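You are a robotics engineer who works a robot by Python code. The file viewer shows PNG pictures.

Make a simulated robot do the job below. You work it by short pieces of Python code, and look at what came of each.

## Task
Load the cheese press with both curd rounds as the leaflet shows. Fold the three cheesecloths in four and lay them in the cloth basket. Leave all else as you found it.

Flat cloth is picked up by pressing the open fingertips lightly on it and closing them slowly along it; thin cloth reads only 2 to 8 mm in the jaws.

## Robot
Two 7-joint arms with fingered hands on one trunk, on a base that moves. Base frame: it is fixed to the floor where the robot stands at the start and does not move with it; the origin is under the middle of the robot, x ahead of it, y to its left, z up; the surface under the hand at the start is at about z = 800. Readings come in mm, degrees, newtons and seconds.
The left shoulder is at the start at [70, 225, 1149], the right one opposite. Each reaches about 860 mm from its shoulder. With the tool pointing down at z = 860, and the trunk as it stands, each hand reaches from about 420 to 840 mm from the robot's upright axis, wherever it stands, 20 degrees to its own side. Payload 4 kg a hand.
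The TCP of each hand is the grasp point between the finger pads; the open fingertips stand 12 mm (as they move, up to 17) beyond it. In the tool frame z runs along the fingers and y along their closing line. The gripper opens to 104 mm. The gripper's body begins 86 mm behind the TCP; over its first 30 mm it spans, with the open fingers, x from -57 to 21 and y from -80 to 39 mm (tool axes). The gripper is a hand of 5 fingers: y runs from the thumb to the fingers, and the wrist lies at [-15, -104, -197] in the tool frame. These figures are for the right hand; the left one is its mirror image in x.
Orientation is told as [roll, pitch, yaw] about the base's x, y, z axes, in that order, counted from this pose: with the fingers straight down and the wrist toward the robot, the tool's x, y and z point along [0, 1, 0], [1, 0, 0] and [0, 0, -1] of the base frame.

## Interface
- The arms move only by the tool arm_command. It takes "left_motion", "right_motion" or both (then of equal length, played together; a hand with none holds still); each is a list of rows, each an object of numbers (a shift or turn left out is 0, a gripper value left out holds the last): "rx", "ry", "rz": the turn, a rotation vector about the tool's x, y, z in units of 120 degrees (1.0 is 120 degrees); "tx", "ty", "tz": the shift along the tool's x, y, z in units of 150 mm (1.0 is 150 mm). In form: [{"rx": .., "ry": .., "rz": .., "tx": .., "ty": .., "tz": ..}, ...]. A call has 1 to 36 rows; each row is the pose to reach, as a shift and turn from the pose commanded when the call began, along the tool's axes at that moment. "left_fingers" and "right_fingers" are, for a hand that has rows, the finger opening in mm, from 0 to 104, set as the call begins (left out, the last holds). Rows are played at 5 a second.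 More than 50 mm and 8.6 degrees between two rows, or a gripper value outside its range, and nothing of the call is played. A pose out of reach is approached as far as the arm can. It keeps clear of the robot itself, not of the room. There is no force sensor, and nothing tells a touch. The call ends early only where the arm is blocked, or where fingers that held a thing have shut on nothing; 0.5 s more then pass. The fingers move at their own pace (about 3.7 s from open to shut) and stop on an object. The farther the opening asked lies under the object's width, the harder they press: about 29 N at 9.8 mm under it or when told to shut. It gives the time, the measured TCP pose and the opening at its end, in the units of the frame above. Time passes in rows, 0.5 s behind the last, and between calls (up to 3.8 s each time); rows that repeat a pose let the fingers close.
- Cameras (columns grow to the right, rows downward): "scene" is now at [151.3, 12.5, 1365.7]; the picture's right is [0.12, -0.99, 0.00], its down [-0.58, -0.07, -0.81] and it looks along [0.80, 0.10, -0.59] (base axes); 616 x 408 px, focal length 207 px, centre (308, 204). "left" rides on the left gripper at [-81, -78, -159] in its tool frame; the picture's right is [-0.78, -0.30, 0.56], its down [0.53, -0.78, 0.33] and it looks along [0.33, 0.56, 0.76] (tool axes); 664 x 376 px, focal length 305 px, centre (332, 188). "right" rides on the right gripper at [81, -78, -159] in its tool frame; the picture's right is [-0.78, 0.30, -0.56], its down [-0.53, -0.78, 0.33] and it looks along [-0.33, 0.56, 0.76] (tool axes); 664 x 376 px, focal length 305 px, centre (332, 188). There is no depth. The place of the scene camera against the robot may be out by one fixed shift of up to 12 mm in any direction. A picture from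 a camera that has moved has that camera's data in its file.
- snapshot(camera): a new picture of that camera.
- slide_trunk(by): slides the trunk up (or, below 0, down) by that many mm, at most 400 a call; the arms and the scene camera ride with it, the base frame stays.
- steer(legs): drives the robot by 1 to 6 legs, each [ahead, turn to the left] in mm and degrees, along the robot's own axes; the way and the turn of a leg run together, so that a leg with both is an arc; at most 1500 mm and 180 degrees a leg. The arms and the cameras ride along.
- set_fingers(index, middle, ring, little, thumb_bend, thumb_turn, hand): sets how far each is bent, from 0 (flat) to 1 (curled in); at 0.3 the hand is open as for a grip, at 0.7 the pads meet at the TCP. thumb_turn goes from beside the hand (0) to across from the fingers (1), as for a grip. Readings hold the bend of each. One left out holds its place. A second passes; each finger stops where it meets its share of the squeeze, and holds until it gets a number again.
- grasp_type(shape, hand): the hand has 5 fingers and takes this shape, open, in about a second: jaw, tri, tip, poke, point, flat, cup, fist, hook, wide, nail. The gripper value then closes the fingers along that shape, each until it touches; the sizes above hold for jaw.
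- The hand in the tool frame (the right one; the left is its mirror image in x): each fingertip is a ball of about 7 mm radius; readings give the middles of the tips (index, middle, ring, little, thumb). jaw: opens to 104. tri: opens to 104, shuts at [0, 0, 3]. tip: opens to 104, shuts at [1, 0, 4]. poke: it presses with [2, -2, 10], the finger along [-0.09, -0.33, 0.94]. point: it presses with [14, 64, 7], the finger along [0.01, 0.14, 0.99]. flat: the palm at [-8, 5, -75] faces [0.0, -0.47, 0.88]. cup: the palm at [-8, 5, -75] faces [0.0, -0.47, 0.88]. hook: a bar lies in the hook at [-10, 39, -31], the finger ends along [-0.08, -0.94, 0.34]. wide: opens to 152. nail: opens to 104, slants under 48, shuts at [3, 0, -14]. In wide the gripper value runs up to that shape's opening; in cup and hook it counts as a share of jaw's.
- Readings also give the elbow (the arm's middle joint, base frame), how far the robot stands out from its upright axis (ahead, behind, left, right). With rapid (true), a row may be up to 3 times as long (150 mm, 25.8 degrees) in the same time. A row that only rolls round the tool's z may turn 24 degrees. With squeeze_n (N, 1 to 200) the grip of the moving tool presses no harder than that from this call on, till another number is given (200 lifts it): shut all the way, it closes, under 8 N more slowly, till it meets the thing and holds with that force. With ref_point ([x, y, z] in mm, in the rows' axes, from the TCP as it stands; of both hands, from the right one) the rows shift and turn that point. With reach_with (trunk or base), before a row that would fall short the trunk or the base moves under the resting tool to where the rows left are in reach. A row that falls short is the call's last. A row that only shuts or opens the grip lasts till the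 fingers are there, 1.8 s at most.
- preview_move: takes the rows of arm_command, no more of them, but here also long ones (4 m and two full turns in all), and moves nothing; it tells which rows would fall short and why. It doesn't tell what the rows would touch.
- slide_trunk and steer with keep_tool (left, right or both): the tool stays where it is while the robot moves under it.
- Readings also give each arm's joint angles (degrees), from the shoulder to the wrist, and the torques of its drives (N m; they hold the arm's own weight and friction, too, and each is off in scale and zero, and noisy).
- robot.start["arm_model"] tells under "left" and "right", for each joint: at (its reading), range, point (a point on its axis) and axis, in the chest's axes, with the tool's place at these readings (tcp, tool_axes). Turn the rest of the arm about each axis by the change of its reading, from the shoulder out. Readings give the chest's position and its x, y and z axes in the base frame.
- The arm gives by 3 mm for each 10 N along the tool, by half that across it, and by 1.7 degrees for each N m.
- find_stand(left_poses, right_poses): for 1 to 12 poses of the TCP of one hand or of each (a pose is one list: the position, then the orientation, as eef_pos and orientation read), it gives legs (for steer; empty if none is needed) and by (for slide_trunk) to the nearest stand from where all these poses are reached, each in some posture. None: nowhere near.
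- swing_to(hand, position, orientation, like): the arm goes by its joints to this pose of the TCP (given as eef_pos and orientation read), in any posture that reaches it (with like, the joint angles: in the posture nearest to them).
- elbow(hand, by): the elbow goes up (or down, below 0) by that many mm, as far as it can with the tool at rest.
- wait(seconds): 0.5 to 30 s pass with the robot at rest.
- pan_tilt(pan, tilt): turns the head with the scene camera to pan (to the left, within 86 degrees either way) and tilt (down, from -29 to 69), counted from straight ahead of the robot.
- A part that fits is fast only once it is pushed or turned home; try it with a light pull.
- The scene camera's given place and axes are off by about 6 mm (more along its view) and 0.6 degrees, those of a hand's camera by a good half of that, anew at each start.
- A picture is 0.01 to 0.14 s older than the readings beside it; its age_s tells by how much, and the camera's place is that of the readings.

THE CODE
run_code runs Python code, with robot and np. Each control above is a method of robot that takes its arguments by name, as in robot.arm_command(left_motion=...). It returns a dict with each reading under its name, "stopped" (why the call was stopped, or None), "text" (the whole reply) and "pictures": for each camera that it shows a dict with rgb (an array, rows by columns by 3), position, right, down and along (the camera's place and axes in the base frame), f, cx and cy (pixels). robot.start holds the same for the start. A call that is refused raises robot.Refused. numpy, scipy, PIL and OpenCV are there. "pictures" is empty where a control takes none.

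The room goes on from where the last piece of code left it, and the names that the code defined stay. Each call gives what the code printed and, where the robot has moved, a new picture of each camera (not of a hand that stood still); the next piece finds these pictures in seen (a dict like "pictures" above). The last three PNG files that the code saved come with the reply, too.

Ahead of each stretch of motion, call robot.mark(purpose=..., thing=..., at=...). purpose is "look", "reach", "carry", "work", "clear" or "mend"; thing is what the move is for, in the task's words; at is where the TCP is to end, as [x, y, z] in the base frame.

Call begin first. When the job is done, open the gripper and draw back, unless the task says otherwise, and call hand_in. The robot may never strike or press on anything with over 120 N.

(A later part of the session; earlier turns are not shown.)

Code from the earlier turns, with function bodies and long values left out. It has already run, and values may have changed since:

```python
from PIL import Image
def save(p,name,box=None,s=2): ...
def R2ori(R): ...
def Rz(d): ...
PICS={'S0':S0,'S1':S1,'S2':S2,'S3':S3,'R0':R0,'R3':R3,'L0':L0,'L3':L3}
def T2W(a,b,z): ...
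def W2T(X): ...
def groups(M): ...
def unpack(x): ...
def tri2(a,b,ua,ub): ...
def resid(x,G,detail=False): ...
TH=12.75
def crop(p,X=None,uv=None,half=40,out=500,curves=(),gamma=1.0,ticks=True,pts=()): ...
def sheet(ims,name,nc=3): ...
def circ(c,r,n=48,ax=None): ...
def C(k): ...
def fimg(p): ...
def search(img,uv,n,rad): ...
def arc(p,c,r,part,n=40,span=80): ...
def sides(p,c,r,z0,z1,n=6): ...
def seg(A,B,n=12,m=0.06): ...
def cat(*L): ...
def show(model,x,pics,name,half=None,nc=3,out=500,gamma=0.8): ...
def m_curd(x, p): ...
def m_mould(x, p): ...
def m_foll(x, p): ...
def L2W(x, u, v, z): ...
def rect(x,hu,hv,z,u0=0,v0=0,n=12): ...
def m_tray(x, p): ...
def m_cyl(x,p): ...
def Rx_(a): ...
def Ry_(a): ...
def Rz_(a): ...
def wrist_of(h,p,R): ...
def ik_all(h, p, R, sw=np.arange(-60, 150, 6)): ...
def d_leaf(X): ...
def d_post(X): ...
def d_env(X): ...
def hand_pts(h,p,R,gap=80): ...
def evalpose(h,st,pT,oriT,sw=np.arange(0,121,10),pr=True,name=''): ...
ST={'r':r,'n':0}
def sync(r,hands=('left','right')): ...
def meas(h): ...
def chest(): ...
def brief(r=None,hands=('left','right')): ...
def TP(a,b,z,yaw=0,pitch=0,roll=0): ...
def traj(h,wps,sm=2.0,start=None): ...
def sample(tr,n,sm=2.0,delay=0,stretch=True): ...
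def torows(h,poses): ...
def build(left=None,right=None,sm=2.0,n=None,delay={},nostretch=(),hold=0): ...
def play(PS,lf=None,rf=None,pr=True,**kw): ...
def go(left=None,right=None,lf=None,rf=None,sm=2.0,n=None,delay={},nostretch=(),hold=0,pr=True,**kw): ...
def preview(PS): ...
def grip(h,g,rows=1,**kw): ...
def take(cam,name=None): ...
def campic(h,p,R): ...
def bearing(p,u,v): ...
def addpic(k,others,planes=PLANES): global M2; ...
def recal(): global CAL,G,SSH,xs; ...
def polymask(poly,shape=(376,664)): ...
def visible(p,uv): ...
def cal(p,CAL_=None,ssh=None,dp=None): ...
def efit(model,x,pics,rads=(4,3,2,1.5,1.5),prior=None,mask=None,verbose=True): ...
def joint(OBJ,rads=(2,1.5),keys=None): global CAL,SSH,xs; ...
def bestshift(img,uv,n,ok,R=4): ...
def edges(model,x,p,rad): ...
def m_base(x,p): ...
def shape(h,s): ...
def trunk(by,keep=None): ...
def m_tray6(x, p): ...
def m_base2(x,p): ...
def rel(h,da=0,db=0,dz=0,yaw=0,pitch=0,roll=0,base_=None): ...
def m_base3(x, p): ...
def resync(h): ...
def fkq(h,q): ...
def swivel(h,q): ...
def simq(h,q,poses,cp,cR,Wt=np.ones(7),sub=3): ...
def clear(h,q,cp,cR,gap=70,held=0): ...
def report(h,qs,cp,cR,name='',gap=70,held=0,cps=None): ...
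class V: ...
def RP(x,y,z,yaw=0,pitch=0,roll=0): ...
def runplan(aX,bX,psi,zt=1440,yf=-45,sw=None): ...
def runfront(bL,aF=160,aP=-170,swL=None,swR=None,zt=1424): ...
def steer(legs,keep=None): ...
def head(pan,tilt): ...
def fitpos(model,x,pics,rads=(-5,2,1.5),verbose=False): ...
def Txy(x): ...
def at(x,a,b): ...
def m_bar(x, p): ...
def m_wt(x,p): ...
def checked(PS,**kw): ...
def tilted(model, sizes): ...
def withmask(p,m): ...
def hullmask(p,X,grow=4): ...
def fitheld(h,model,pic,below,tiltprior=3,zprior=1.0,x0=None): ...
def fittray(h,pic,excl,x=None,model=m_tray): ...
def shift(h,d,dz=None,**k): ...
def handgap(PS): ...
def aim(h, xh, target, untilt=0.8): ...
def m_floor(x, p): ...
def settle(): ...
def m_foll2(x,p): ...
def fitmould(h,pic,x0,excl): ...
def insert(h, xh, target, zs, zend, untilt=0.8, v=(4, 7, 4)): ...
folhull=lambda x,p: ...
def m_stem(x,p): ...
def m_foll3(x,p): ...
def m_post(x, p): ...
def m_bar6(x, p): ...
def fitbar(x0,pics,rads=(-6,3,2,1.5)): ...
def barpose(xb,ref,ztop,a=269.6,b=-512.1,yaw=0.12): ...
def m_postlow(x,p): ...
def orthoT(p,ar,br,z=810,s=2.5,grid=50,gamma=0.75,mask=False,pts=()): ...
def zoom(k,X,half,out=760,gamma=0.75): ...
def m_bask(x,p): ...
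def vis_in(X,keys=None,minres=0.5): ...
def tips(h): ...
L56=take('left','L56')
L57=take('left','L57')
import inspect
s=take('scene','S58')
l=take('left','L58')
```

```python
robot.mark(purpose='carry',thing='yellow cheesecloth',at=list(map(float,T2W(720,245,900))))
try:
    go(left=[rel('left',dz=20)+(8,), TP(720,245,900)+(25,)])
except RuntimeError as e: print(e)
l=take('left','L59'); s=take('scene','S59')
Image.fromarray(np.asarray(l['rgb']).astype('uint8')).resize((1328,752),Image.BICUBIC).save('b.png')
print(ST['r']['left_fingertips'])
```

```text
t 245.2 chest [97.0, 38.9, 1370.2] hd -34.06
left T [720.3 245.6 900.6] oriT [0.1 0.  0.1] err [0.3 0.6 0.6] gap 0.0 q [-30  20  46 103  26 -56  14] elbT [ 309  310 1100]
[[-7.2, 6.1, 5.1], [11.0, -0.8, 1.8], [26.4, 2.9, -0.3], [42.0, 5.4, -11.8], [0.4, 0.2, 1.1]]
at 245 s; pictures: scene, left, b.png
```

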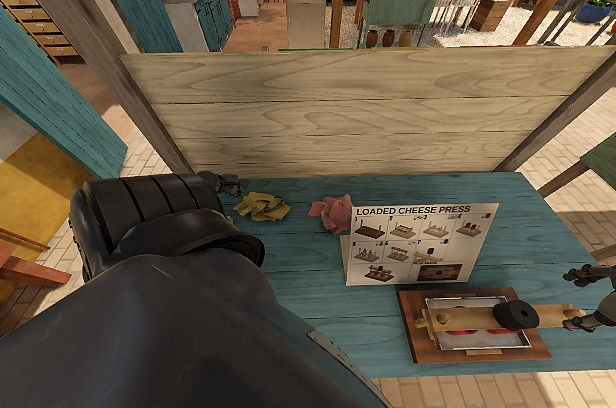

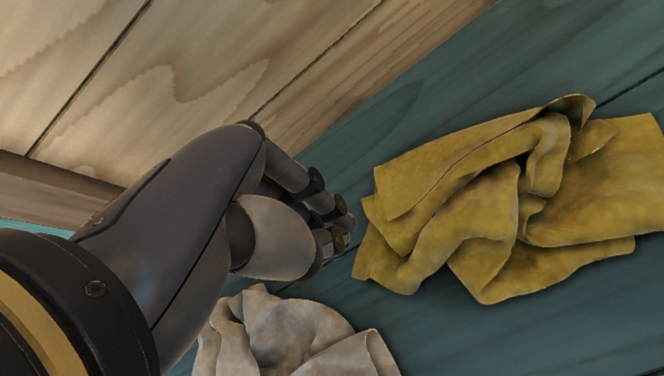

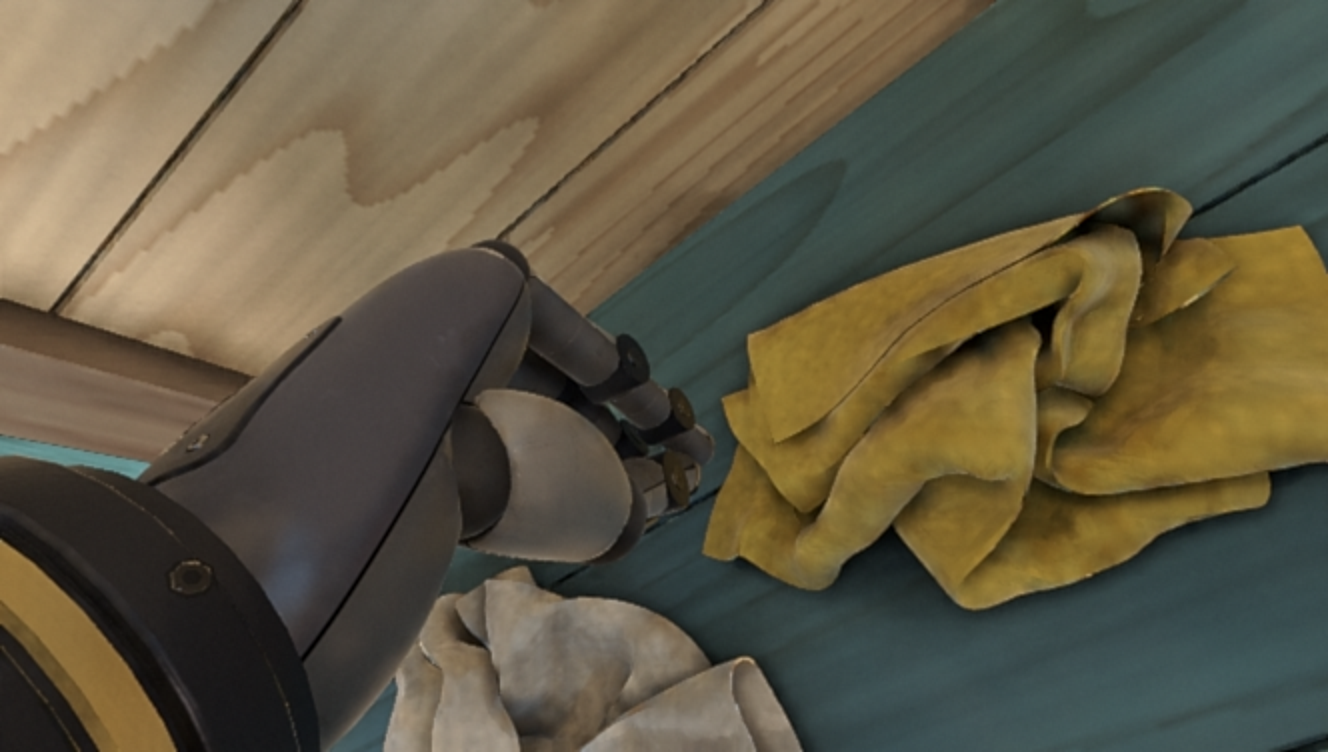

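```python
ks=[k for k in PICS if k[0]=='L'][-9:]
print(ks)
for k in ks:
    p=PICS[k]; P,R=p['tcp']['left']; tp=p['tips']['left']
    print(k,np.round(W2T(P),1),np.round(R2ori(Rz(-TH)@R),1)); print('   tool',tp[[0,1,2,4]].tolist()); print('   T',np.round([W2T(P+R@t) for t in tp[[0,1,2,4]]],1).tolist())
ims=[orthoT(C(k),(660,830),(170,340),z=804,s=3,grid=20,pts=[W2T(PICS[k]['tcp']['left'][0]+PICS[k]['tcp']['left'][1]@t) for t in PICS[k]['tips']['left'][[0,1,2,4]]]) for k in ks[-6:]]
sheet(ims,'a.png',3)
orthoT(C('L59'),(620,860),(10,330),z=808,s=3.5,grid=20).save('b.png')
```

```text
['L51', 'L52', 'L53', 'L54', 'L55', 'L56', 'L57', 'L58', 'L59']
L51 [736.4 235.6 849.8] [  0.   0. -94.]
   tool [[-8.8, 27.4, 4.3], [9.1, 26.5, 4.1], [25.0, -6.6, -54.5], [0.6, -27.9, 3.3]]
   T [[725.6, 208.9, 845.5], [743.6, 208.5, 845.7], [761.8, 240.4, 904.3], [738.9, 263.4, 846.5]]
L52 [736.5 241.2 813.3] [  0.1  -0.2 -94. ]
   tool [[-9.4, 21.3, 4.2], [8.9, 19.8, 3.0], [24.9, -6.5, -56.2], [0.2, -21.8, 3.6]]
   T [[725.6, 220.6, 809.2], [744.0, 220.8, 810.4], [761.7, 246.1, 869.5], [738.2, 262.9, 809.6]]
L53 [736.8 242.  812.8] [  0.1   0.  -94. ]
   tool [[-7.8, -1.2, 3.4], [9.1, -2.1, 3.4], [24.9, -7.1, -57.3], [1.2, -4.2, 4.5]]
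   T [[729.1, 243.7, 809.4], [746.0, 243.4, 809.4], [762.0, 247.3, 870.1], [738.3, 246.1, 808.3]]
L54 [736.5 256.  844.9] [  0.   0. -94.]
   tool [[-7.6, 27.4, 4.3], [9.3, 27.3, 4.1], [25.2, -6.7, -55.0], [-0.9, -27.6, 4.0]]
   T [[727.0, 229.2, 840.6], [743.9, 228.1, 840.8], [762.1, 260.9, 899.9], [737.5, 283.6, 840.9]]
L55 [738.4 254.3 836. ] [0.  0.  0.1]
   tool [[-5.8, 25.7, 3.8], [11.2, 25.1, 4.4], [27.3, 25.9, 1.4], [0.8, -26.2, 3.6]]
   T [[764.1, 248.5, 832.2], [763.5, 265.5, 831.6], [764.3, 281.6, 834.6], [712.2, 255.1, 832.4]]
L56 [734.2 257.1 812.6] [ 0.1 -0.3  0. ]
   tool [[-5.8, 25.7, 3.8], [11.2, 25.1, 4.4], [27.3, 25.9, 1.4], [0.8, -26.2, 3.6]]
   T [[760.0, 251.3, 808.9], [759.4, 268.3, 808.4], [760.1, 284.4, 811.4], [708.1, 257.9, 808.9]]
L57 [734.3 257.5 812.4] [ 0.1 -0.2  0.1]
   tool [[-7.4, 4.5, 4.5], [9.7, -1.9, 2.9], [27.1, -0.5, 0.2], [-0.6, -1.4, 1.6]]
   T [[738.9, 250.1, 807.9], [732.4, 267.2, 809.5], [733.8, 284.6, 812.2], [732.9, 256.9, 810.8]]
L58 [734.3 257.5 812.4] [ 0.1 -0.2  0.1]
   tool [[-7.4, 4.5, 4.5], [9.7, -1.9, 2.9], [27.1, -0.5, 0.2], [-0.6, -1.4, 1.6]]
   T [[738.9, 250.1, 807.9], [732.4, 267.2, 809.5], [733.8, 284.6, 812.2], [732.9, 256.9, 810.8]]
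L59 [720.3 245.6 900.6] [0.1 0.  0.1]
   tool [[-7.2, 6.1, 5.1], [11.0, -0.8, 1.8], [26.4, 2.9, -0.3], [0.4, 0.2, 1.1]]
   T [[726.4, 238.4, 895.5], [719.5, 256.6, 898.8], [723.1, 272.0, 900.9], [720.5, 246.0, 899.5]]
at 245 s; pictures: a.png, b.png
```

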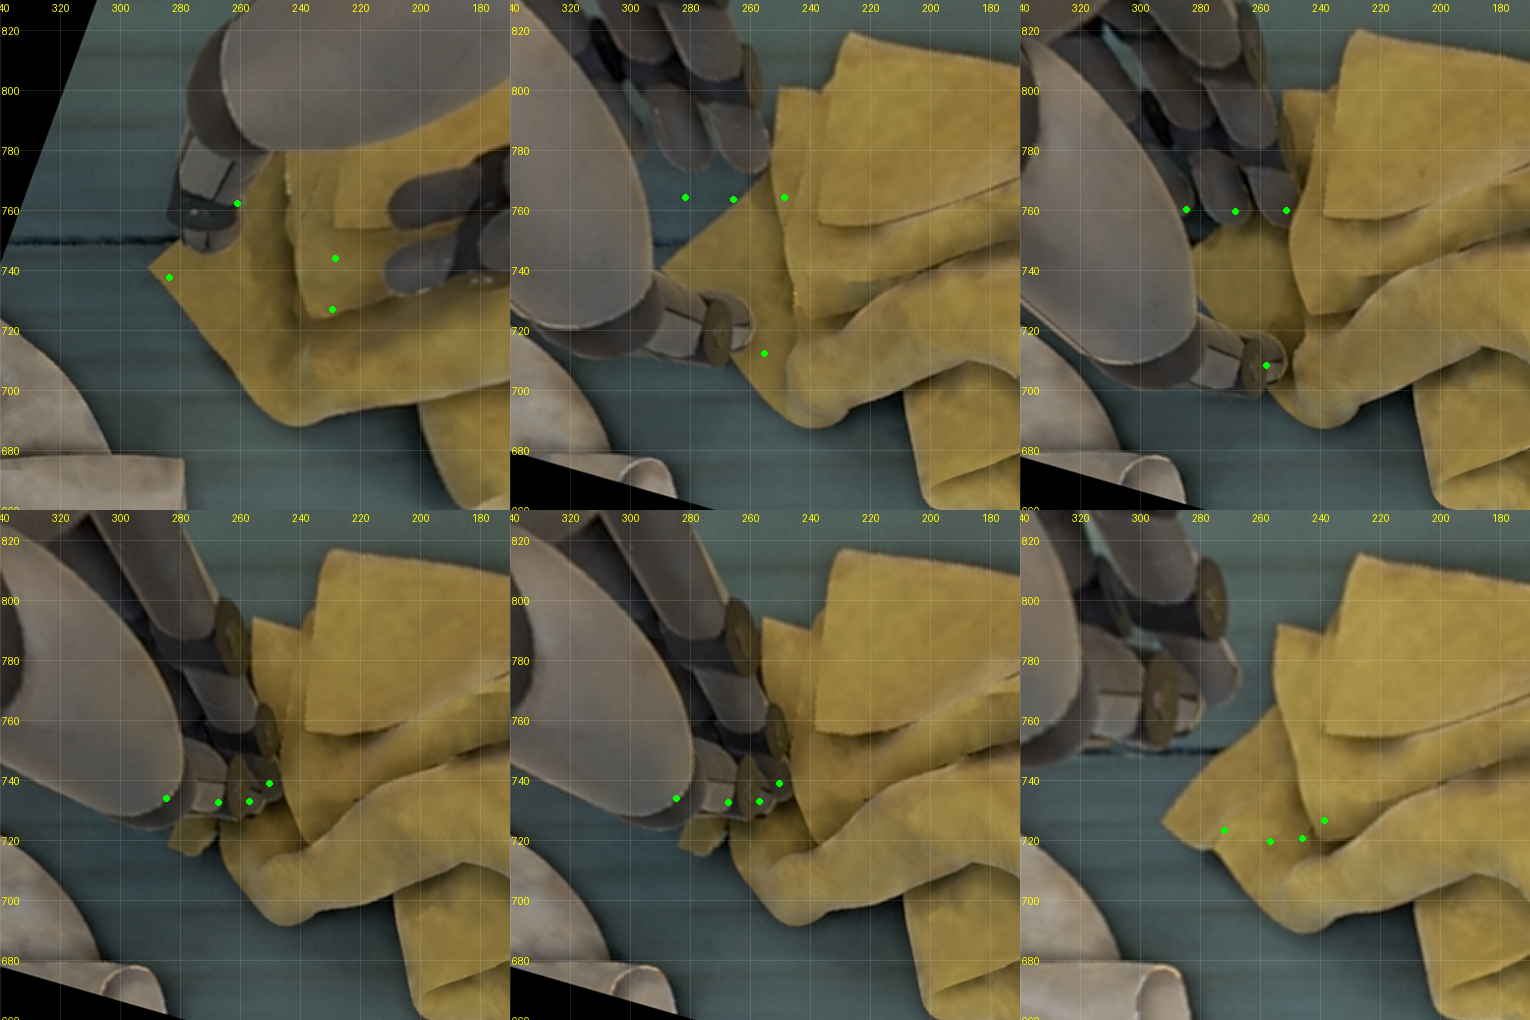

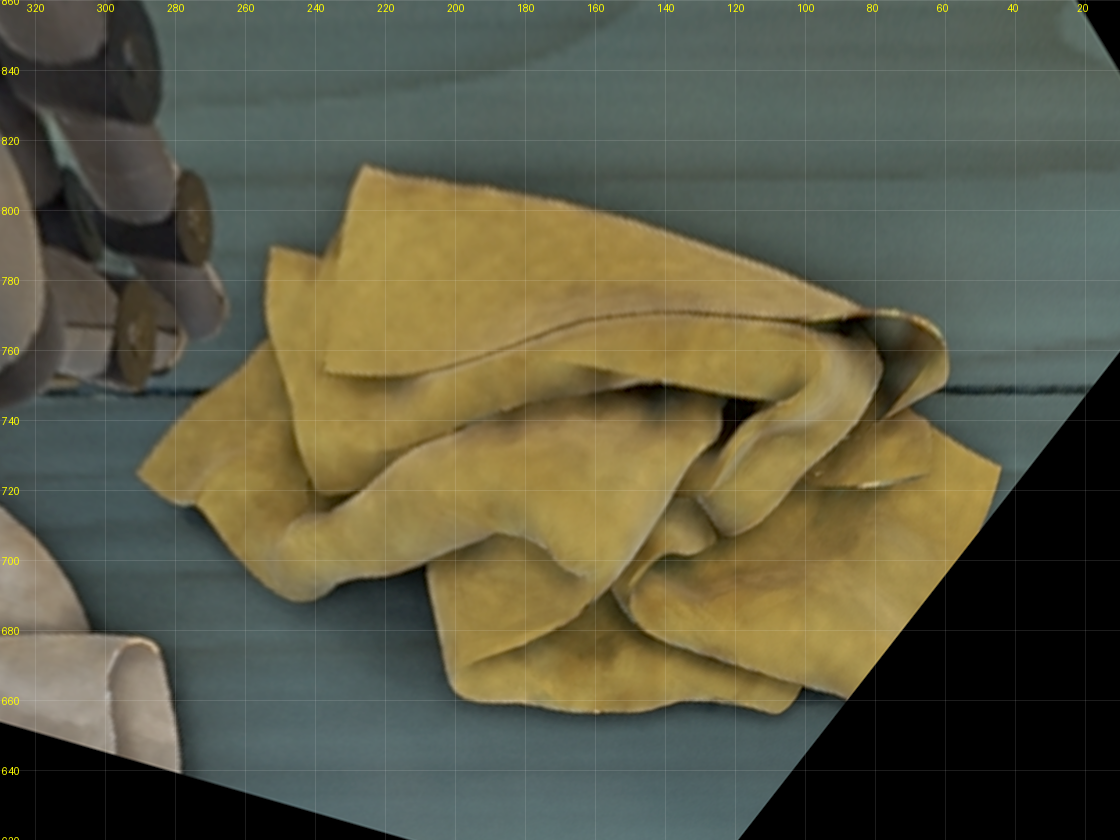

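```python
print([ (k,np.round(W2T(np.array(PICS[k]['position']))).astype(int).tolist()) for k in list(PICS)[-22:]])
ks=['L59','L58','L55','L54','S58']+[k for k in PICS if k[0]=='L'][-11:-9]
print(ks)
ims=[orthoT(C(k),(640,800),(20,200),z=804,s=2.8,grid=20) for k in ks[:6]]
sheet(ims,'a.png',3)
crop(C('L59'),uv=(570,190),half=95,out=950,gamma=0.7).save('b.png')
```

```text
[('R45', [462, 262, 1300]), ('L45', [160, 442, 1300]), ('R46', [735, 274, 1001]), ('R47', [452, 284, 1299]), ('R48', [271, -398, 1213]), ('S48', [171, -92, 1552]), ('R49', [273, -401, 1167]), ('R50', [270, -381, 1309]), ('S50', [171, -91, 1552]), ('L50', [503, -143, 1300]), ('L51', [661, 319, 1009]), ('S51', [220, -22, 1557]), ('L52', [661, 325, 972]), ('L53', [661, 326, 972]), ('L54', [661, 340, 1004]), ('L55', [660, 173, 995]), ('L56', [655, 175, 971]), ('L57', [655, 176, 971]), ('S58', [219, -23, 1556]), ('L58', [655, 176, 971]), ('L59', [642, 164, 1060]), ('S59', [220, -22, 1556])]
['L59', 'L58', 'L55', 'L54', 'S58', 'L45', 'L50']
at 245 s; pictures: a.png, b.png
```

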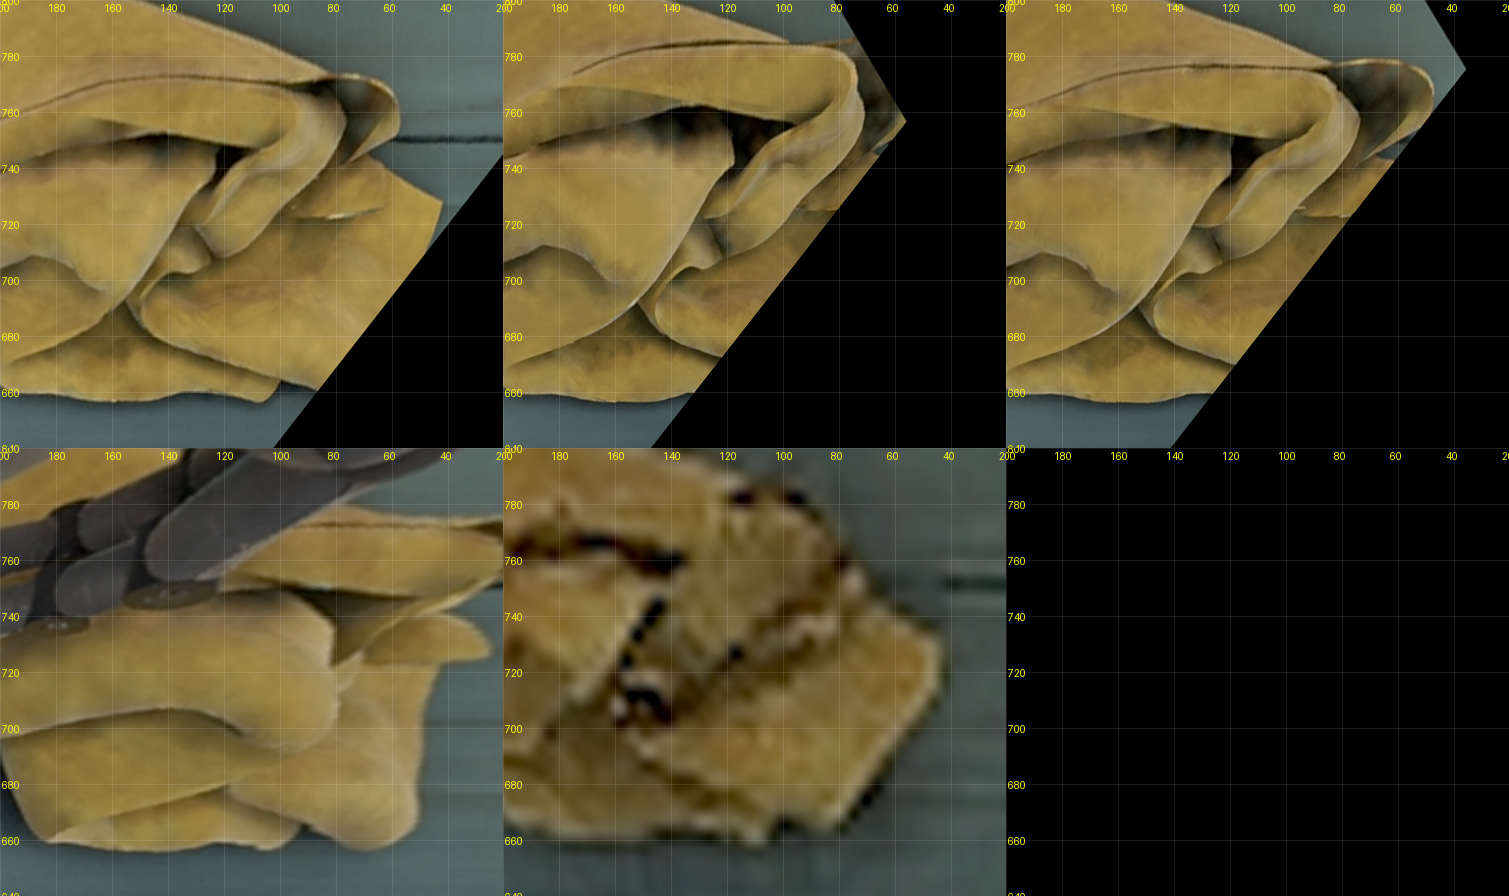

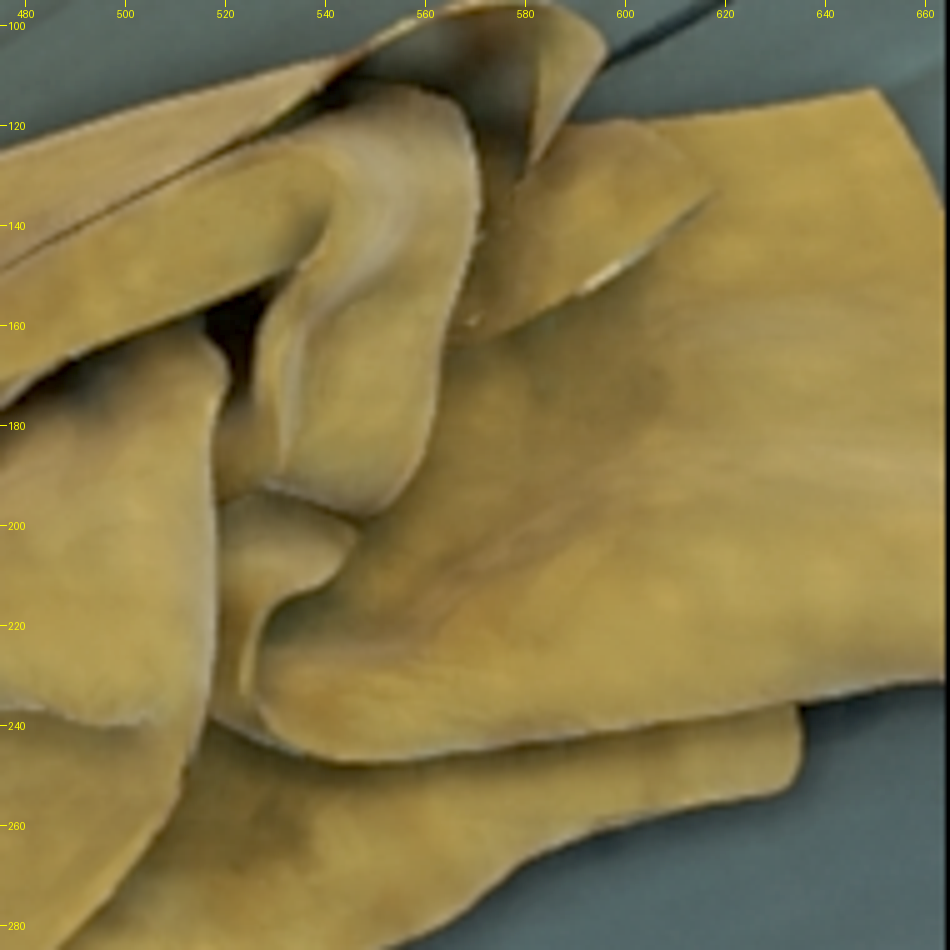

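```python
robot.mark(purpose='mend',thing='yellow cheesecloth',at=list(map(float,T2W(670,88,813))))
shape('left','tri')
PS=build(left=[TP(690,150,895,yaw=-12),TP(670,88,865,yaw=-23)+(30,)])
checked(PS,lf=60)
l=take('left','L60')
Image.fromarray(np.asarray(l['rgb']).astype('uint8')).resize((1328,752),Image.BICUBIC).save('b.png')
tp=[W2T(t) for t in tips('left')[[0,1,4]]]; print(np.round(tp,1))
orthoT(l,(600,820),(0,260),z=812,s=4,grid=20,pts=tp).save('a.png')
```

```text
left(7)      arm leaf 255 post 529 | hand leaf 172 post 453 wall 181 | marg 33 J4 | L 399-424 | sw 41..47 end 41 [-27  17  27 109  21 -53   7]
t 248.1 chest [97.0, 38.9, 1370.2] hd -34.06
left T [670.6  88.7 864.9] oriT [  0.2  -0.1 -23.4] err [ 0.6  0.7 -0.1] gap 59.4 q [-27  17  26 108  22 -52   7] elbT [ 304  284 1084]
[[701.   65.5 860.9]
 [707.9  82.1 861.1]
 [636.  103.8 862.3]]
at 248 s; pictures: scene, left, b.png, a.png
```

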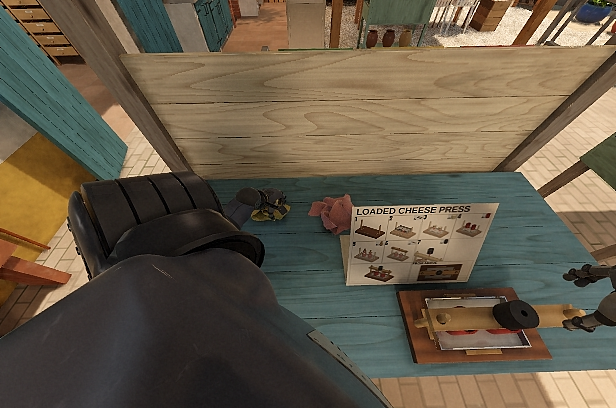

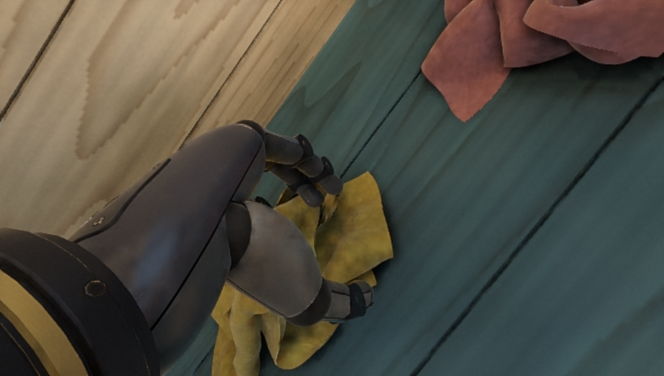

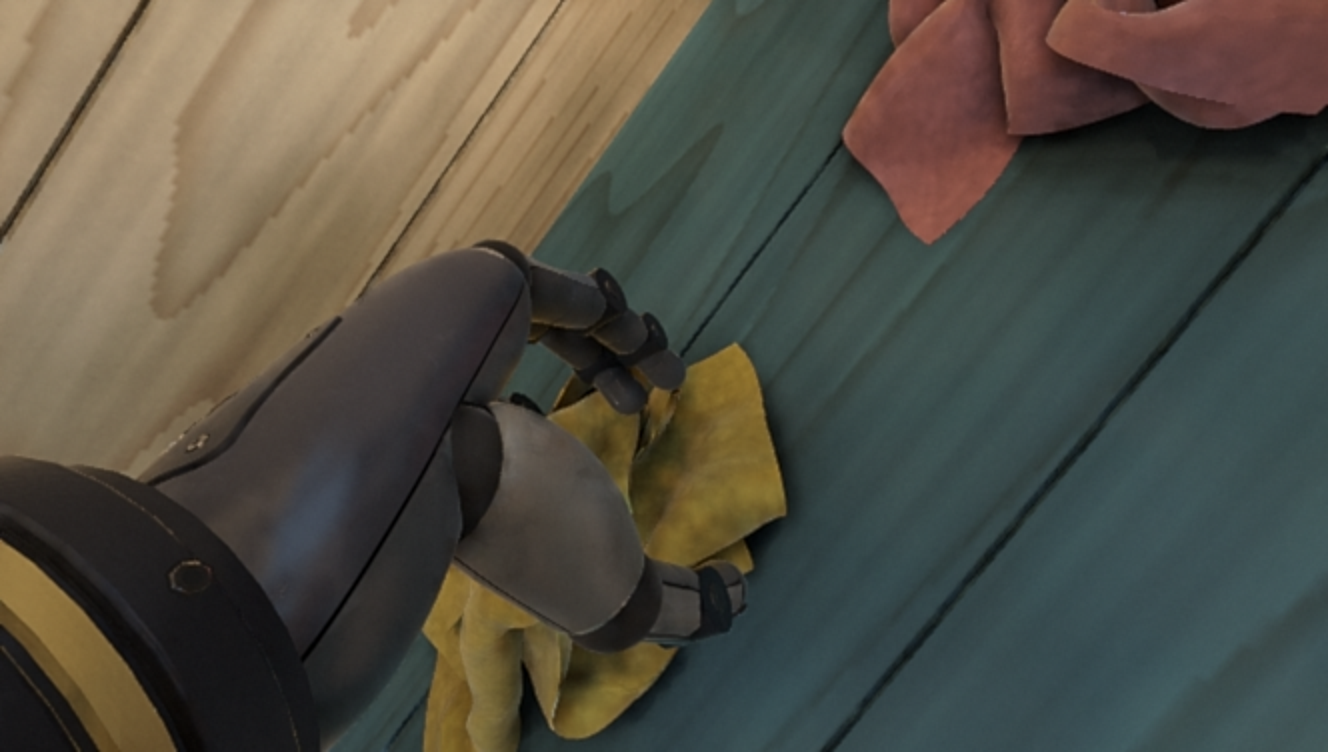

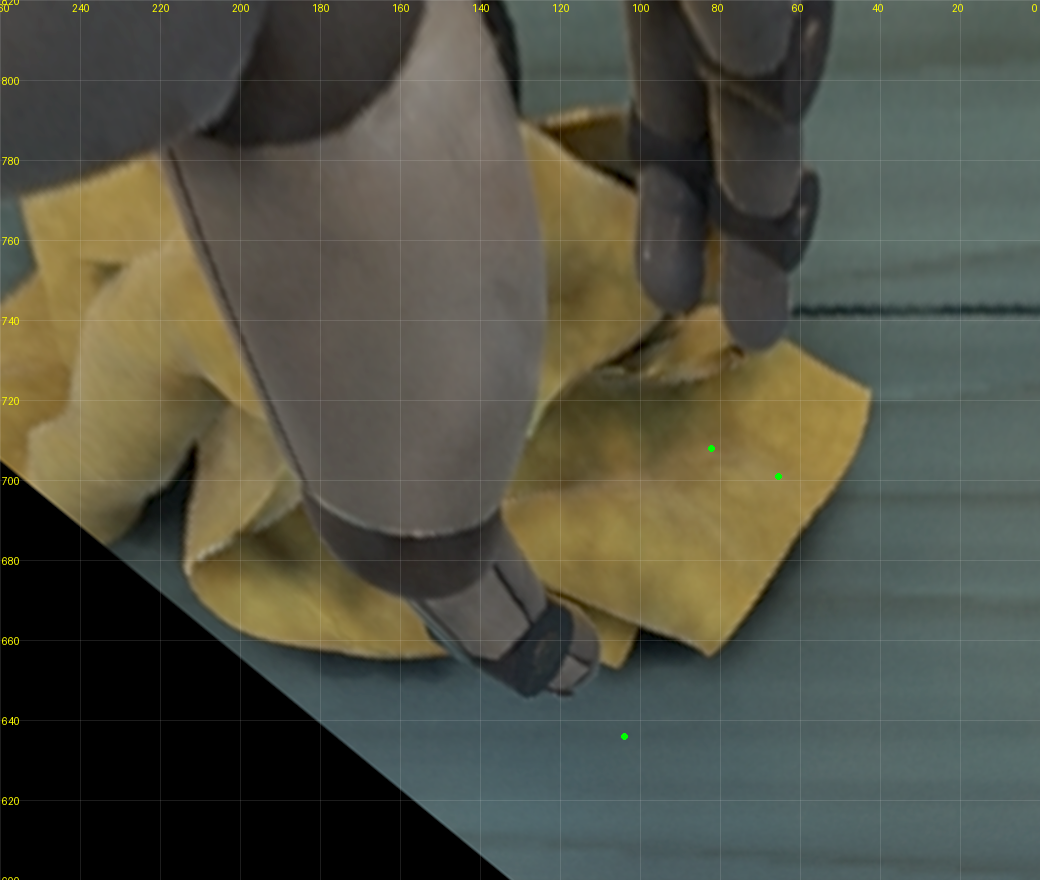

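```python
go(left=[TP(670,87,830,yaw=-23)+(30,),TP(670,87,812,yaw=-23)+(12,)])
l1=take('left','L61'); print(np.round([W2T(t) for t in tips('left')[[0,1,4]]],1))
grip('left',0,rows=11,squeeze_n=15)
l2=take('left','L62'); print(np.round([W2T(t) for t in tips('left')[[0,1,4]]],1),ST['r']['left_bend'],ST['r']['left_fingertips'])
sheet([crop(l,uv=(345,235),half=95,out=760,gamma=0.7) for l in (l1,l2)],'a.png',2)
```

```text
t 249.3 chest [96.9, 38.8, 1370.2] hd -34.06
left T [670.4  87.  812.3] oriT [  0.1  -0.2 -23.2] err [ 0.4 -0.   0.3] gap 59.4 q [-25  15  24  98  20 -44   4] elbT [ 304  271 1076]
[[700.9  63.8 808.4]
 [707.7  80.5 808.5]
 [635.7 102.  809.7]]
t 254.4 chest [96.7, 38.8, 1370.2] hd -34.06
left T [670.1  87.3 812.8] oriT [  0.2  -0.2 -23.3] err [0.1 0.3 0.8] gap 0.0 q [-25  15  24  99  20 -44   4] elbT [ 304  271 1076]
[[666.9  79.8 809.8]
 [672.6  93.9 808.9]
 [661.2  90.8 809. ]] [0.7, 0.71, 1.0, 1.0, 0.7, 1.0] [[-8.1, 0.0, 3.0], [7.1, -0.3, 3.9], [25.1, -4.6, -66.3], [37.4, -5.3, -70.4], [-0.3, -9.6, 3.8]]
at 254 s; pictures: scene, left, a.png
```

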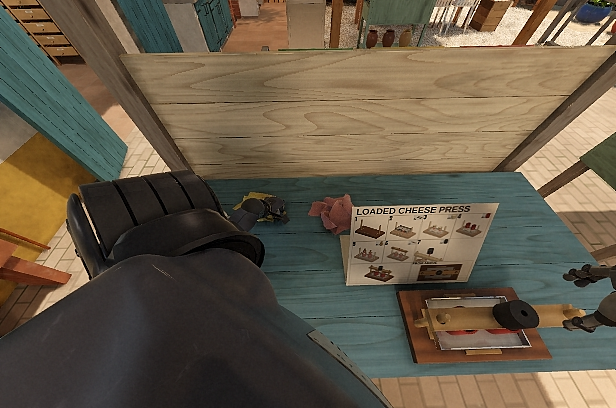

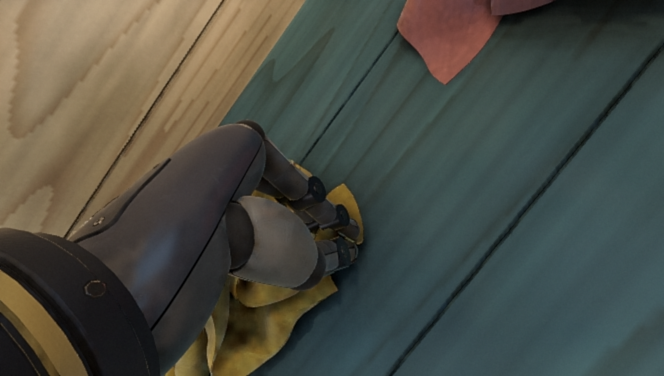

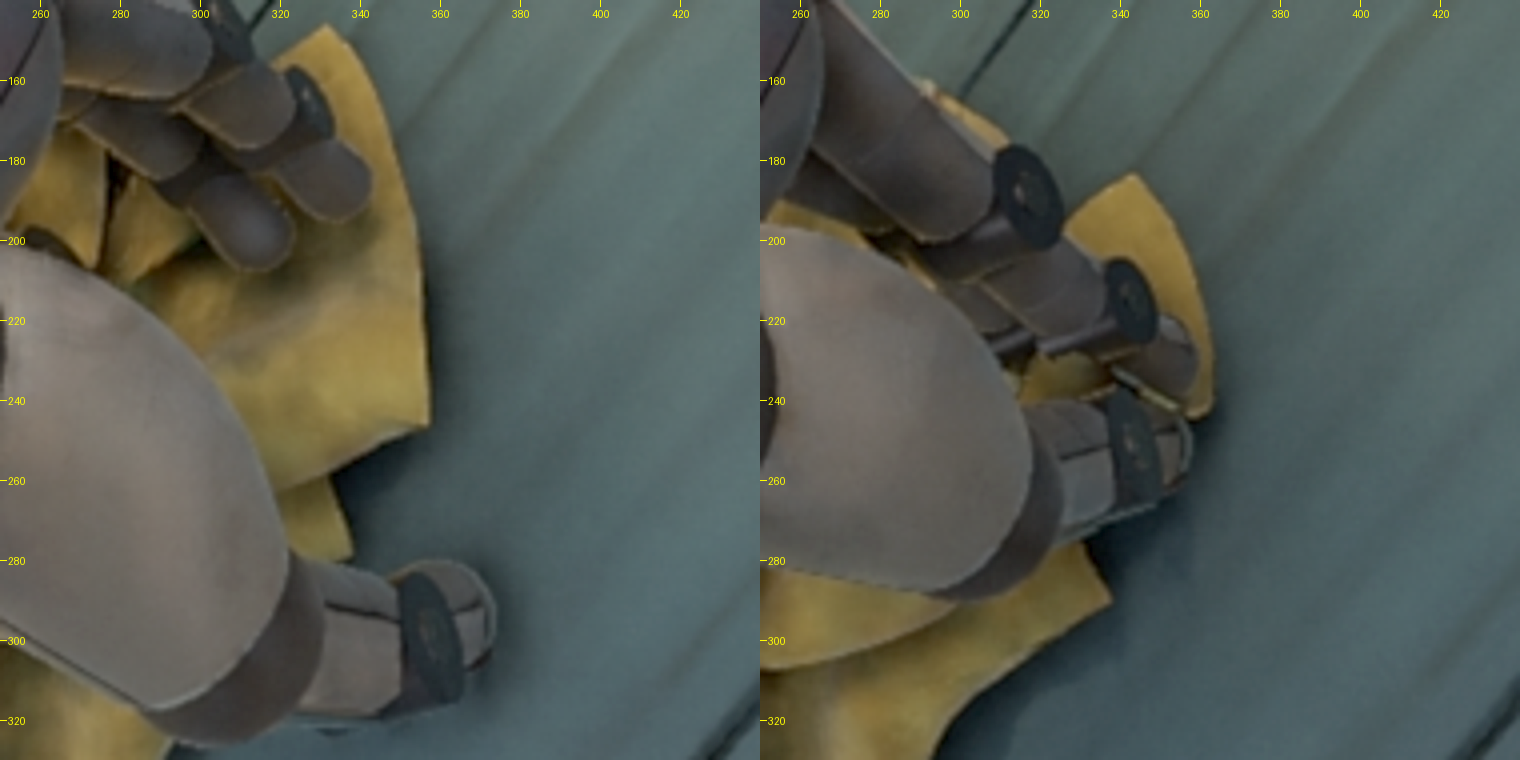

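```python
robot.mark(purpose='carry',thing='yellow cheesecloth',at=list(map(float,T2W(650,110,960))))
try:
    go(left=[rel('left',dz=25)+(12,), TP(650,110,960,yaw=-23)+(30,)])
except RuntimeError as e: print(e)
l=take('left','L63'); s=take('scene','S63')
Image.fromarray(np.asarray(l['rgb']).astype('uint8')).resize((1328,752),Image.BICUBIC).save('b.png')
crop(s,X=T2W(680,120,880),half=60,out=840,gamma=0.75).save('a.png')
print(ST['r']['left_fingertips'])
```

```text
t 256.7 chest [97.2, 38.9, 1370.2] hd -34.06
left T [650.4 110.3 959.9] oriT [  0.    0.1 -23.2] err [ 0.4  0.3 -0.1] gap 0.0 q [-35  20  35 126  29 -66  10] elbT [ 296  323 1110]
[[-7.8, 0.5, 3.2], [7.1, -0.3, 3.9], [25.1, -4.6, -66.3], [37.4, -5.3, -70.4], [-0.3, -9.6, 3.8]]
at 257 s; pictures: scene, left, b.png, a.png
```

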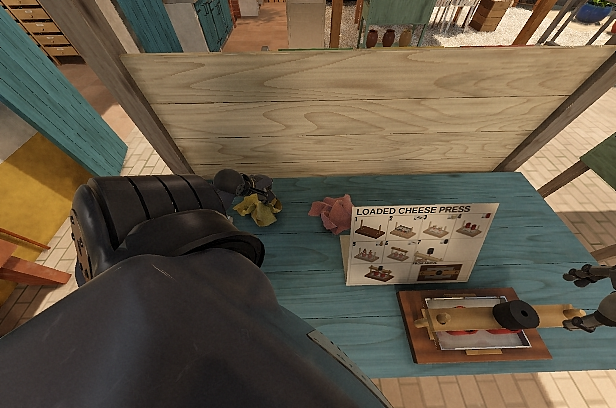

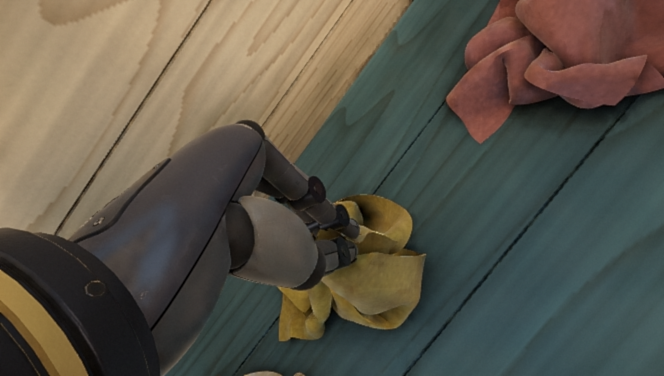

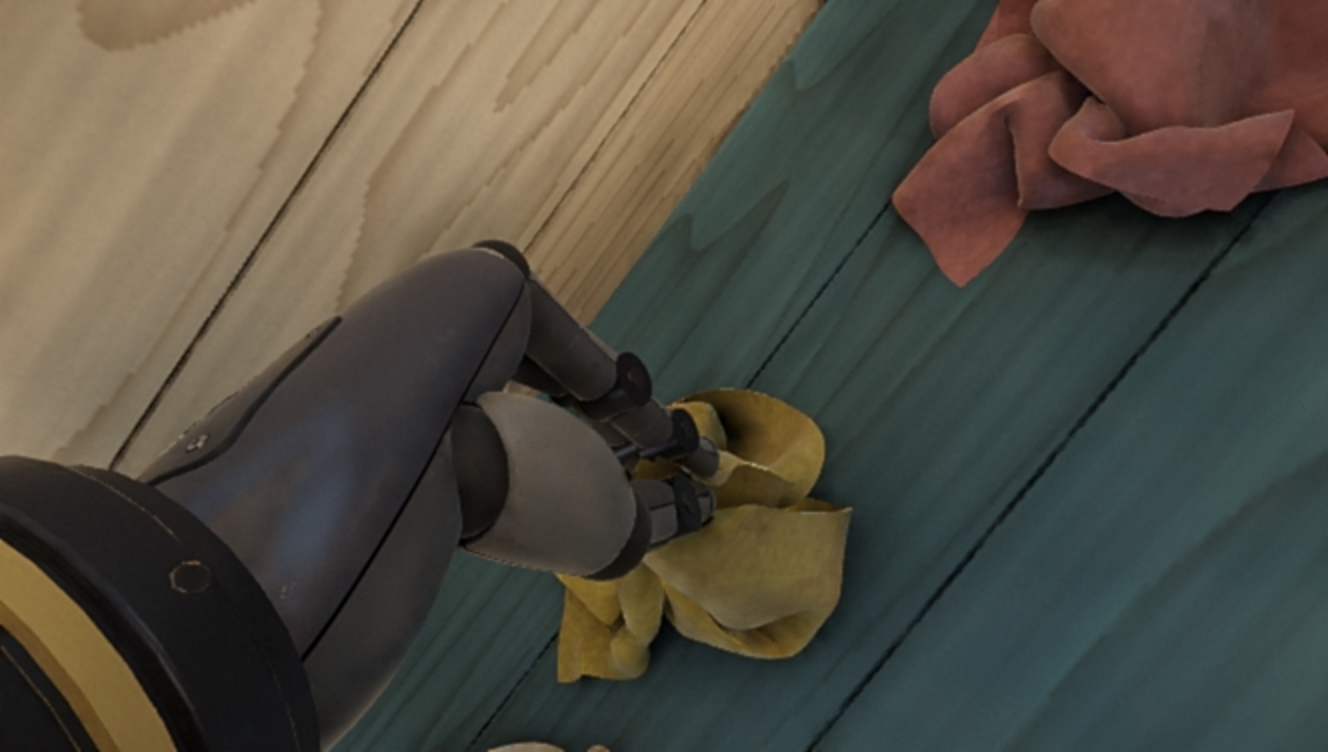

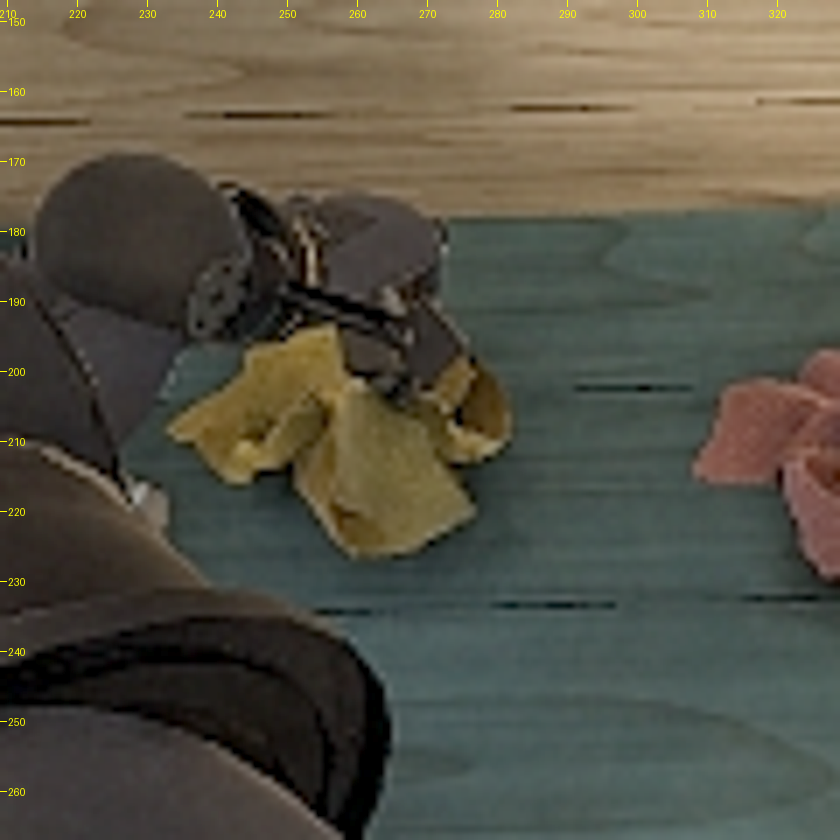

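```python
def arc(cp,cR,d,th,n=12):
    out=[]; h0=np.arctan2(cR[1,0],cR[0,0])
    for f in np.linspace(0,1,n):
        t=np.radians(th)*f
        ch=d*f*(np.sinc(t/2/np.pi)); hh=h0+t/2
        out.append((cp+np.array([ch*np.cos(hh),ch*np.sin(hh),0]),Rz(np.degrees(h0+t))))
    return out
def Vsteer(s,d,th,keep=False,name='steer'):
    p,R=s.pose(); st=arc(s.cp,s.cR,d,th); res=[]
    for cp,cR in st:
        if keep: s.q=simq(s.h,s.q,[(p,R)],cp,cR)[-1]
        res.append(clear(s.h,s.q,cp,cR,70,0))
    s.cp,s.cR=st[-1]
    ca=np.array([z[0] for z in res]).min(0); ch=np.array([z[1] for z in res]).min(0); mg=np.array([z[2] for z in res]).min(0); Ls=[z[3] for z in res]
    print('%-12s arm leaf %d post %d | hand leaf %d post %d wall %d | marg %d J%d | L %d-%d | sw %d'%(name,ca[0],ca[1],ch[0],ch[1],ch[2],mg.min(),mg.argmin()+1,min(Ls),max(Ls),swivel(s.h,s.q)),np.round(s.q).astype(int),'axis',np.round(W2T(s.cp)[:2]),'tcp',np.round(W2T(s.pose()[0])))
    return s
V.steer=Vsteer
for tgt in [TP(620,110,1270,yaw=-25,pitch=-55),TP(640,110,1250,yaw=-25,pitch=-65),TP(560,60,1250,yaw=-35,pitch=-55)]:
    v=V('left').go([tgt],'lift').steer(-280,46.8,True).go([TP(430,170,1280,yaw=-35,pitch=-50)],'in')
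v=V('right').steer(-280,46.8)
v.go([TP(380,20,1000,yaw=45,pitch=-40,roll=0)],'appr')
```

```text
lift (10)    arm leaf 294 post 541 | hand leaf 202 post 476 wall 236 | marg -13 J4 | L 164-318 | sw 47..56 end 56 [-53   4  67 158  50 -26   6]
steer        arm leaf 412 post 541 | hand leaf 320 post 534 wall 295 | marg -13 J4 | L 164-524 | sw 14 [ 46  -2 -22  78  16 -29   1] axis [-146.  125.] tcp [ 620.  110. 1270.]
in (7)       arm leaf 419 post 610 | hand leaf 322 post 536 wall 305 | marg 21 J4 | L 341-513 | sw 14..23 end 23 [ 29  16 -19 123  30 -53   5]
lift (11)    arm leaf 293 post 541 | hand leaf 202 post 476 wall 236 | marg -5 J4 | L 208-320 | sw 47..60 end 59 [-54   4  54 149  44  -4   1]
steer        arm leaf 380 post 541 | hand leaf 308 post 515 wall 281 | marg -5 J4 | L 208-552 | sw 14 [ 45  -2 -22  68  29  -9 -13] axis [-146.  125.] tcp [ 640.  110. 1250.]
in (8)       arm leaf 388 post 592 | hand leaf 312 post 517 wall 290 | marg 20 J2 | L 341-542 | sw 11..15 end 15 [ 27  10 -15 123  31 -57  -2]
lift (10)    arm leaf 293 post 541 | hand leaf 201 post 472 wall 238 | marg -17 J4 | L 141-317 | sw 47..80 end 80 [-72   2  51 162  53  -5  -4]
steer        arm leaf 399 post 541 | hand leaf 266 post 497 wall 353 | marg -17 J4 | L 141-496 | sw 10 [ 39  -4 -22  86  28 -32 -13] axis [-146.  125.] tcp [ 560.   60. 1250.]
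in (6)       arm leaf 410 post 582 | hand leaf 274 post 504 wall 362 | marg 19 J2 | L 341-484 | sw 10..13 end 13 [ 26   8 -14 123  31 -58  -4]
steer        arm leaf 364 post 301 | hand leaf 163 post 138 wall 542 | marg 16 J4 | L 317-317 | sw 83 [ 72  64 -75 128  52 -74  61] axis [-146.  125.] tcp [ 343. -101. 1149.]
appr (10)    arm leaf 226 post 160 | hand leaf 160 post 180 wall 526 | marg 15 J4 | L 313-431 | sw 73..87 end 73 [ 24  49 -57 103 -22  -1  70]
at 257 s; pictures: none, as the robot has not moved
```

```python
for tgt in [TP(590,130,1060,yaw=-23,pitch=-25),TP(600,130,1100,yaw=-23,pitch=-35)]:
    v=V('left').go([tgt],'lift').steer(-280,46.8,True).go([TP(450,170,1280,yaw=-35,pitch=-50)],'in')
    v=V('left').go([tgt],'lift').steer(-280,46.8,True).go([TP(450,170,1280,yaw=-45,pitch=-65)],'in')
```

```text
lift (6)     arm leaf 293 post 541 | hand leaf 202 post 473 wall 239 | marg -1 J4 | L 230-319 | sw 47..65 end 65 [-57   1  44 145  35 -34   2]
steer        arm leaf 363 post 541 | hand leaf 268 post 479 wall 313 | marg -1 J4 | L 230-554 | sw 5 [ 39  -7 -16  67  11 -45  -7] axis [-146.  125.] tcp [ 590.  130. 1060.]
in (8)       arm leaf 372 post 570 | hand leaf 269 post 483 wall 319 | marg 17 J2 | L 361-544 | sw 5..10 end 10 [ 28   5 -12 119  33 -58  -9]
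lift (6)     arm leaf 293 post 541 | hand leaf 202 post 473 wall 239 | marg -1 J4 | L 230-319 | sw 47..65 end 65 [-57   1  44 145  35 -34   2]
steer        arm leaf 363 post 541 | hand leaf 268 post 479 wall 313 | marg -1 J4 | L 230-554 | sw 5 [ 39  -7 -16  67  11 -45  -7] axis [-146.  125.] tcp [ 590.  130. 1060.]
in (8)       arm leaf 373 post 572 | hand leaf 268 post 484 wall 319 | marg 17 J2 | L 392-543 | sw 5..22 end 22 [ 24  17 -15 112  65 -32 -29]
lift (7)     arm leaf 294 post 541 | hand leaf 202 post 475 wall 238 | marg -2 J4 | L 224-319 | sw 47..69 end 69 [-60   0  46 146  38 -22   0]
steer        arm leaf 375 post 541 | hand leaf 277 post 488 wall 306 | marg -2 J4 | L 224-542 | sw 3 [ 37  -7 -15  72  14 -37 -10] axis [-146.  125.] tcp [ 600.  130. 1100.]
in (8)       arm leaf 383 post 577 | hand leaf 278 post 492 wall 313 | marg 17 J2 | L 361-533 | sw 4..10 end 10 [ 28   5 -12 119  33 -58  -9]
lift (7)     arm leaf 294 post 541 | hand leaf 202 post 475 wall 238 | marg -2 J4 | L 224-319 | sw 47..69 end 69 [-60   0  46 146  38 -22   0]
steer        arm leaf 375 post 541 | hand leaf 277 post 488 wall 306 | marg -2 J4 | L 224-542 | sw 3 [ 37  -7 -15  72  14 -37 -10] axis [-146.  125.] tcp [ 600.  130. 1100.]
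in (8)       arm leaf 384 post 578 | hand leaf 278 post 493 wall 313 | marg 17 J2 | L 392-533 | sw 4..25 end 25 [ 25  20 -18 112  65 -29 -27]
at 257 s; pictures: none, as the robot has not moved
```

```python
V('left').go([TP(595,130,1020,yaw=-23,pitch=-18)],'lift').steer(-280,46.8,True).go([TP(470,170,1270,yaw=-35,pitch=-50)],'in')
robot.mark(purpose='carry',thing='yellow cheesecloth',at=list(map(float,T2W(470,170,1270))))
checked(build(left=[TP(595,130,1020,yaw=-23,pitch=-18)+(35,)]))
steer([[-280,46.8]],keep='left')
head(0,45); settle()
checked(build(left=[TP(470,170,1270,yaw=-35,pitch=-50)+(40,)],hold=2))
s=take('scene','S64'); l=take('left','L64'); rr=take('right','R64')
Image.fromarray(np.asarray(s['rgb']).astype('uint8')).resize((1232,816),Image.BICUBIC).save('a.png')
print(ST['r']['left_fingertips'])
```

```text
lift (5)     arm leaf 293 post 541 | hand leaf 202 post 471 wall 240 | marg 3 J4 | L 254-319 | sw 48..60 end 60 [-53   4  41 141  31 -41   4]
steer        arm leaf 345 post 541 | hand leaf 258 post 472 wall 305 | marg 3 J4 | L 254-582 | sw 6 [ 43  -7 -17  57  12 -45  -6] axis [-146.  125.] tcp [ 595.  130. 1020.]
in (9)       arm leaf 353 post 563 | hand leaf 267 post 475 wall 310 | marg 16 J2 | L 382-572 | sw 6..10 end 10 [ 29   5 -12 114  34 -55 -11]
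left(5)      arm leaf 293 post 541 | hand leaf 202 post 471 wall 241 | marg 3 J4 | L 254-318 | sw 47..60 end 60 [-53   4  41 141  31 -41   4]
t 258.1 chest [97.0, 38.8, 1370.2] hd -34.07
left T [ 595.7  130.2 1020.8] oriT [  0.1 -17.9 -23.2] err [0.7 0.2 0.8] gap 0.0 q [-55   6  40 141  30 -40   7] elbT [ 175  341 1169]
t 265.6 chest [-169.6, 89.9, 1370.2] hd 12.61
left T [ 596.7  128.2 1019.9] oriT [ -0.2 -18.1 -22.9] err [0. 0. 0.] gap 0.0 q [ 44  -6 -20  56  13 -44  -4] elbT [ 163  310 1145]
right T [ 343.1 -102.1 1149.2] oriT [-0.1 -0.2  5.3] err [0. 0. 0.] gap 81.0 q [ 73  65 -76 128  52 -74  60] elbT [  77 -390 1330]
axis T [-145.6  125.1 1370.2] hdT -0.14 [-172.4, 92.8, 12.6]
left settled by [ 0.3 -0.3 -0.4]; right settled by [-0.2  0.2  0.2]; 
left(12)     arm leaf 350 post 562 | hand leaf 264 post 474 wall 308 | marg 17 J2 | L 380-574 | sw 10..14 end 14 [ 29   9 -14 114  34 -53  -8]
t 269.8 chest [-169.5, 89.9, 1370.1] hd 12.60
left T [ 469.9  170.1 1270.3] oriT [ -0.2 -49.9 -35. ] err [-0.1  0.1  0.3] gap 0.0 q [ 35  24 -27 114  31 -44  12] elbT [ 116  474 1131]
[[-7.1, -1.3, 2.7], [8.4, -1.5, 3.7], [25.1, -4.6, -66.3], [37.4, -5.3, -70.4], [-0.6, -10.7, 3.5]]
at 270 s; pictures: scene, right, left, a.png
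```

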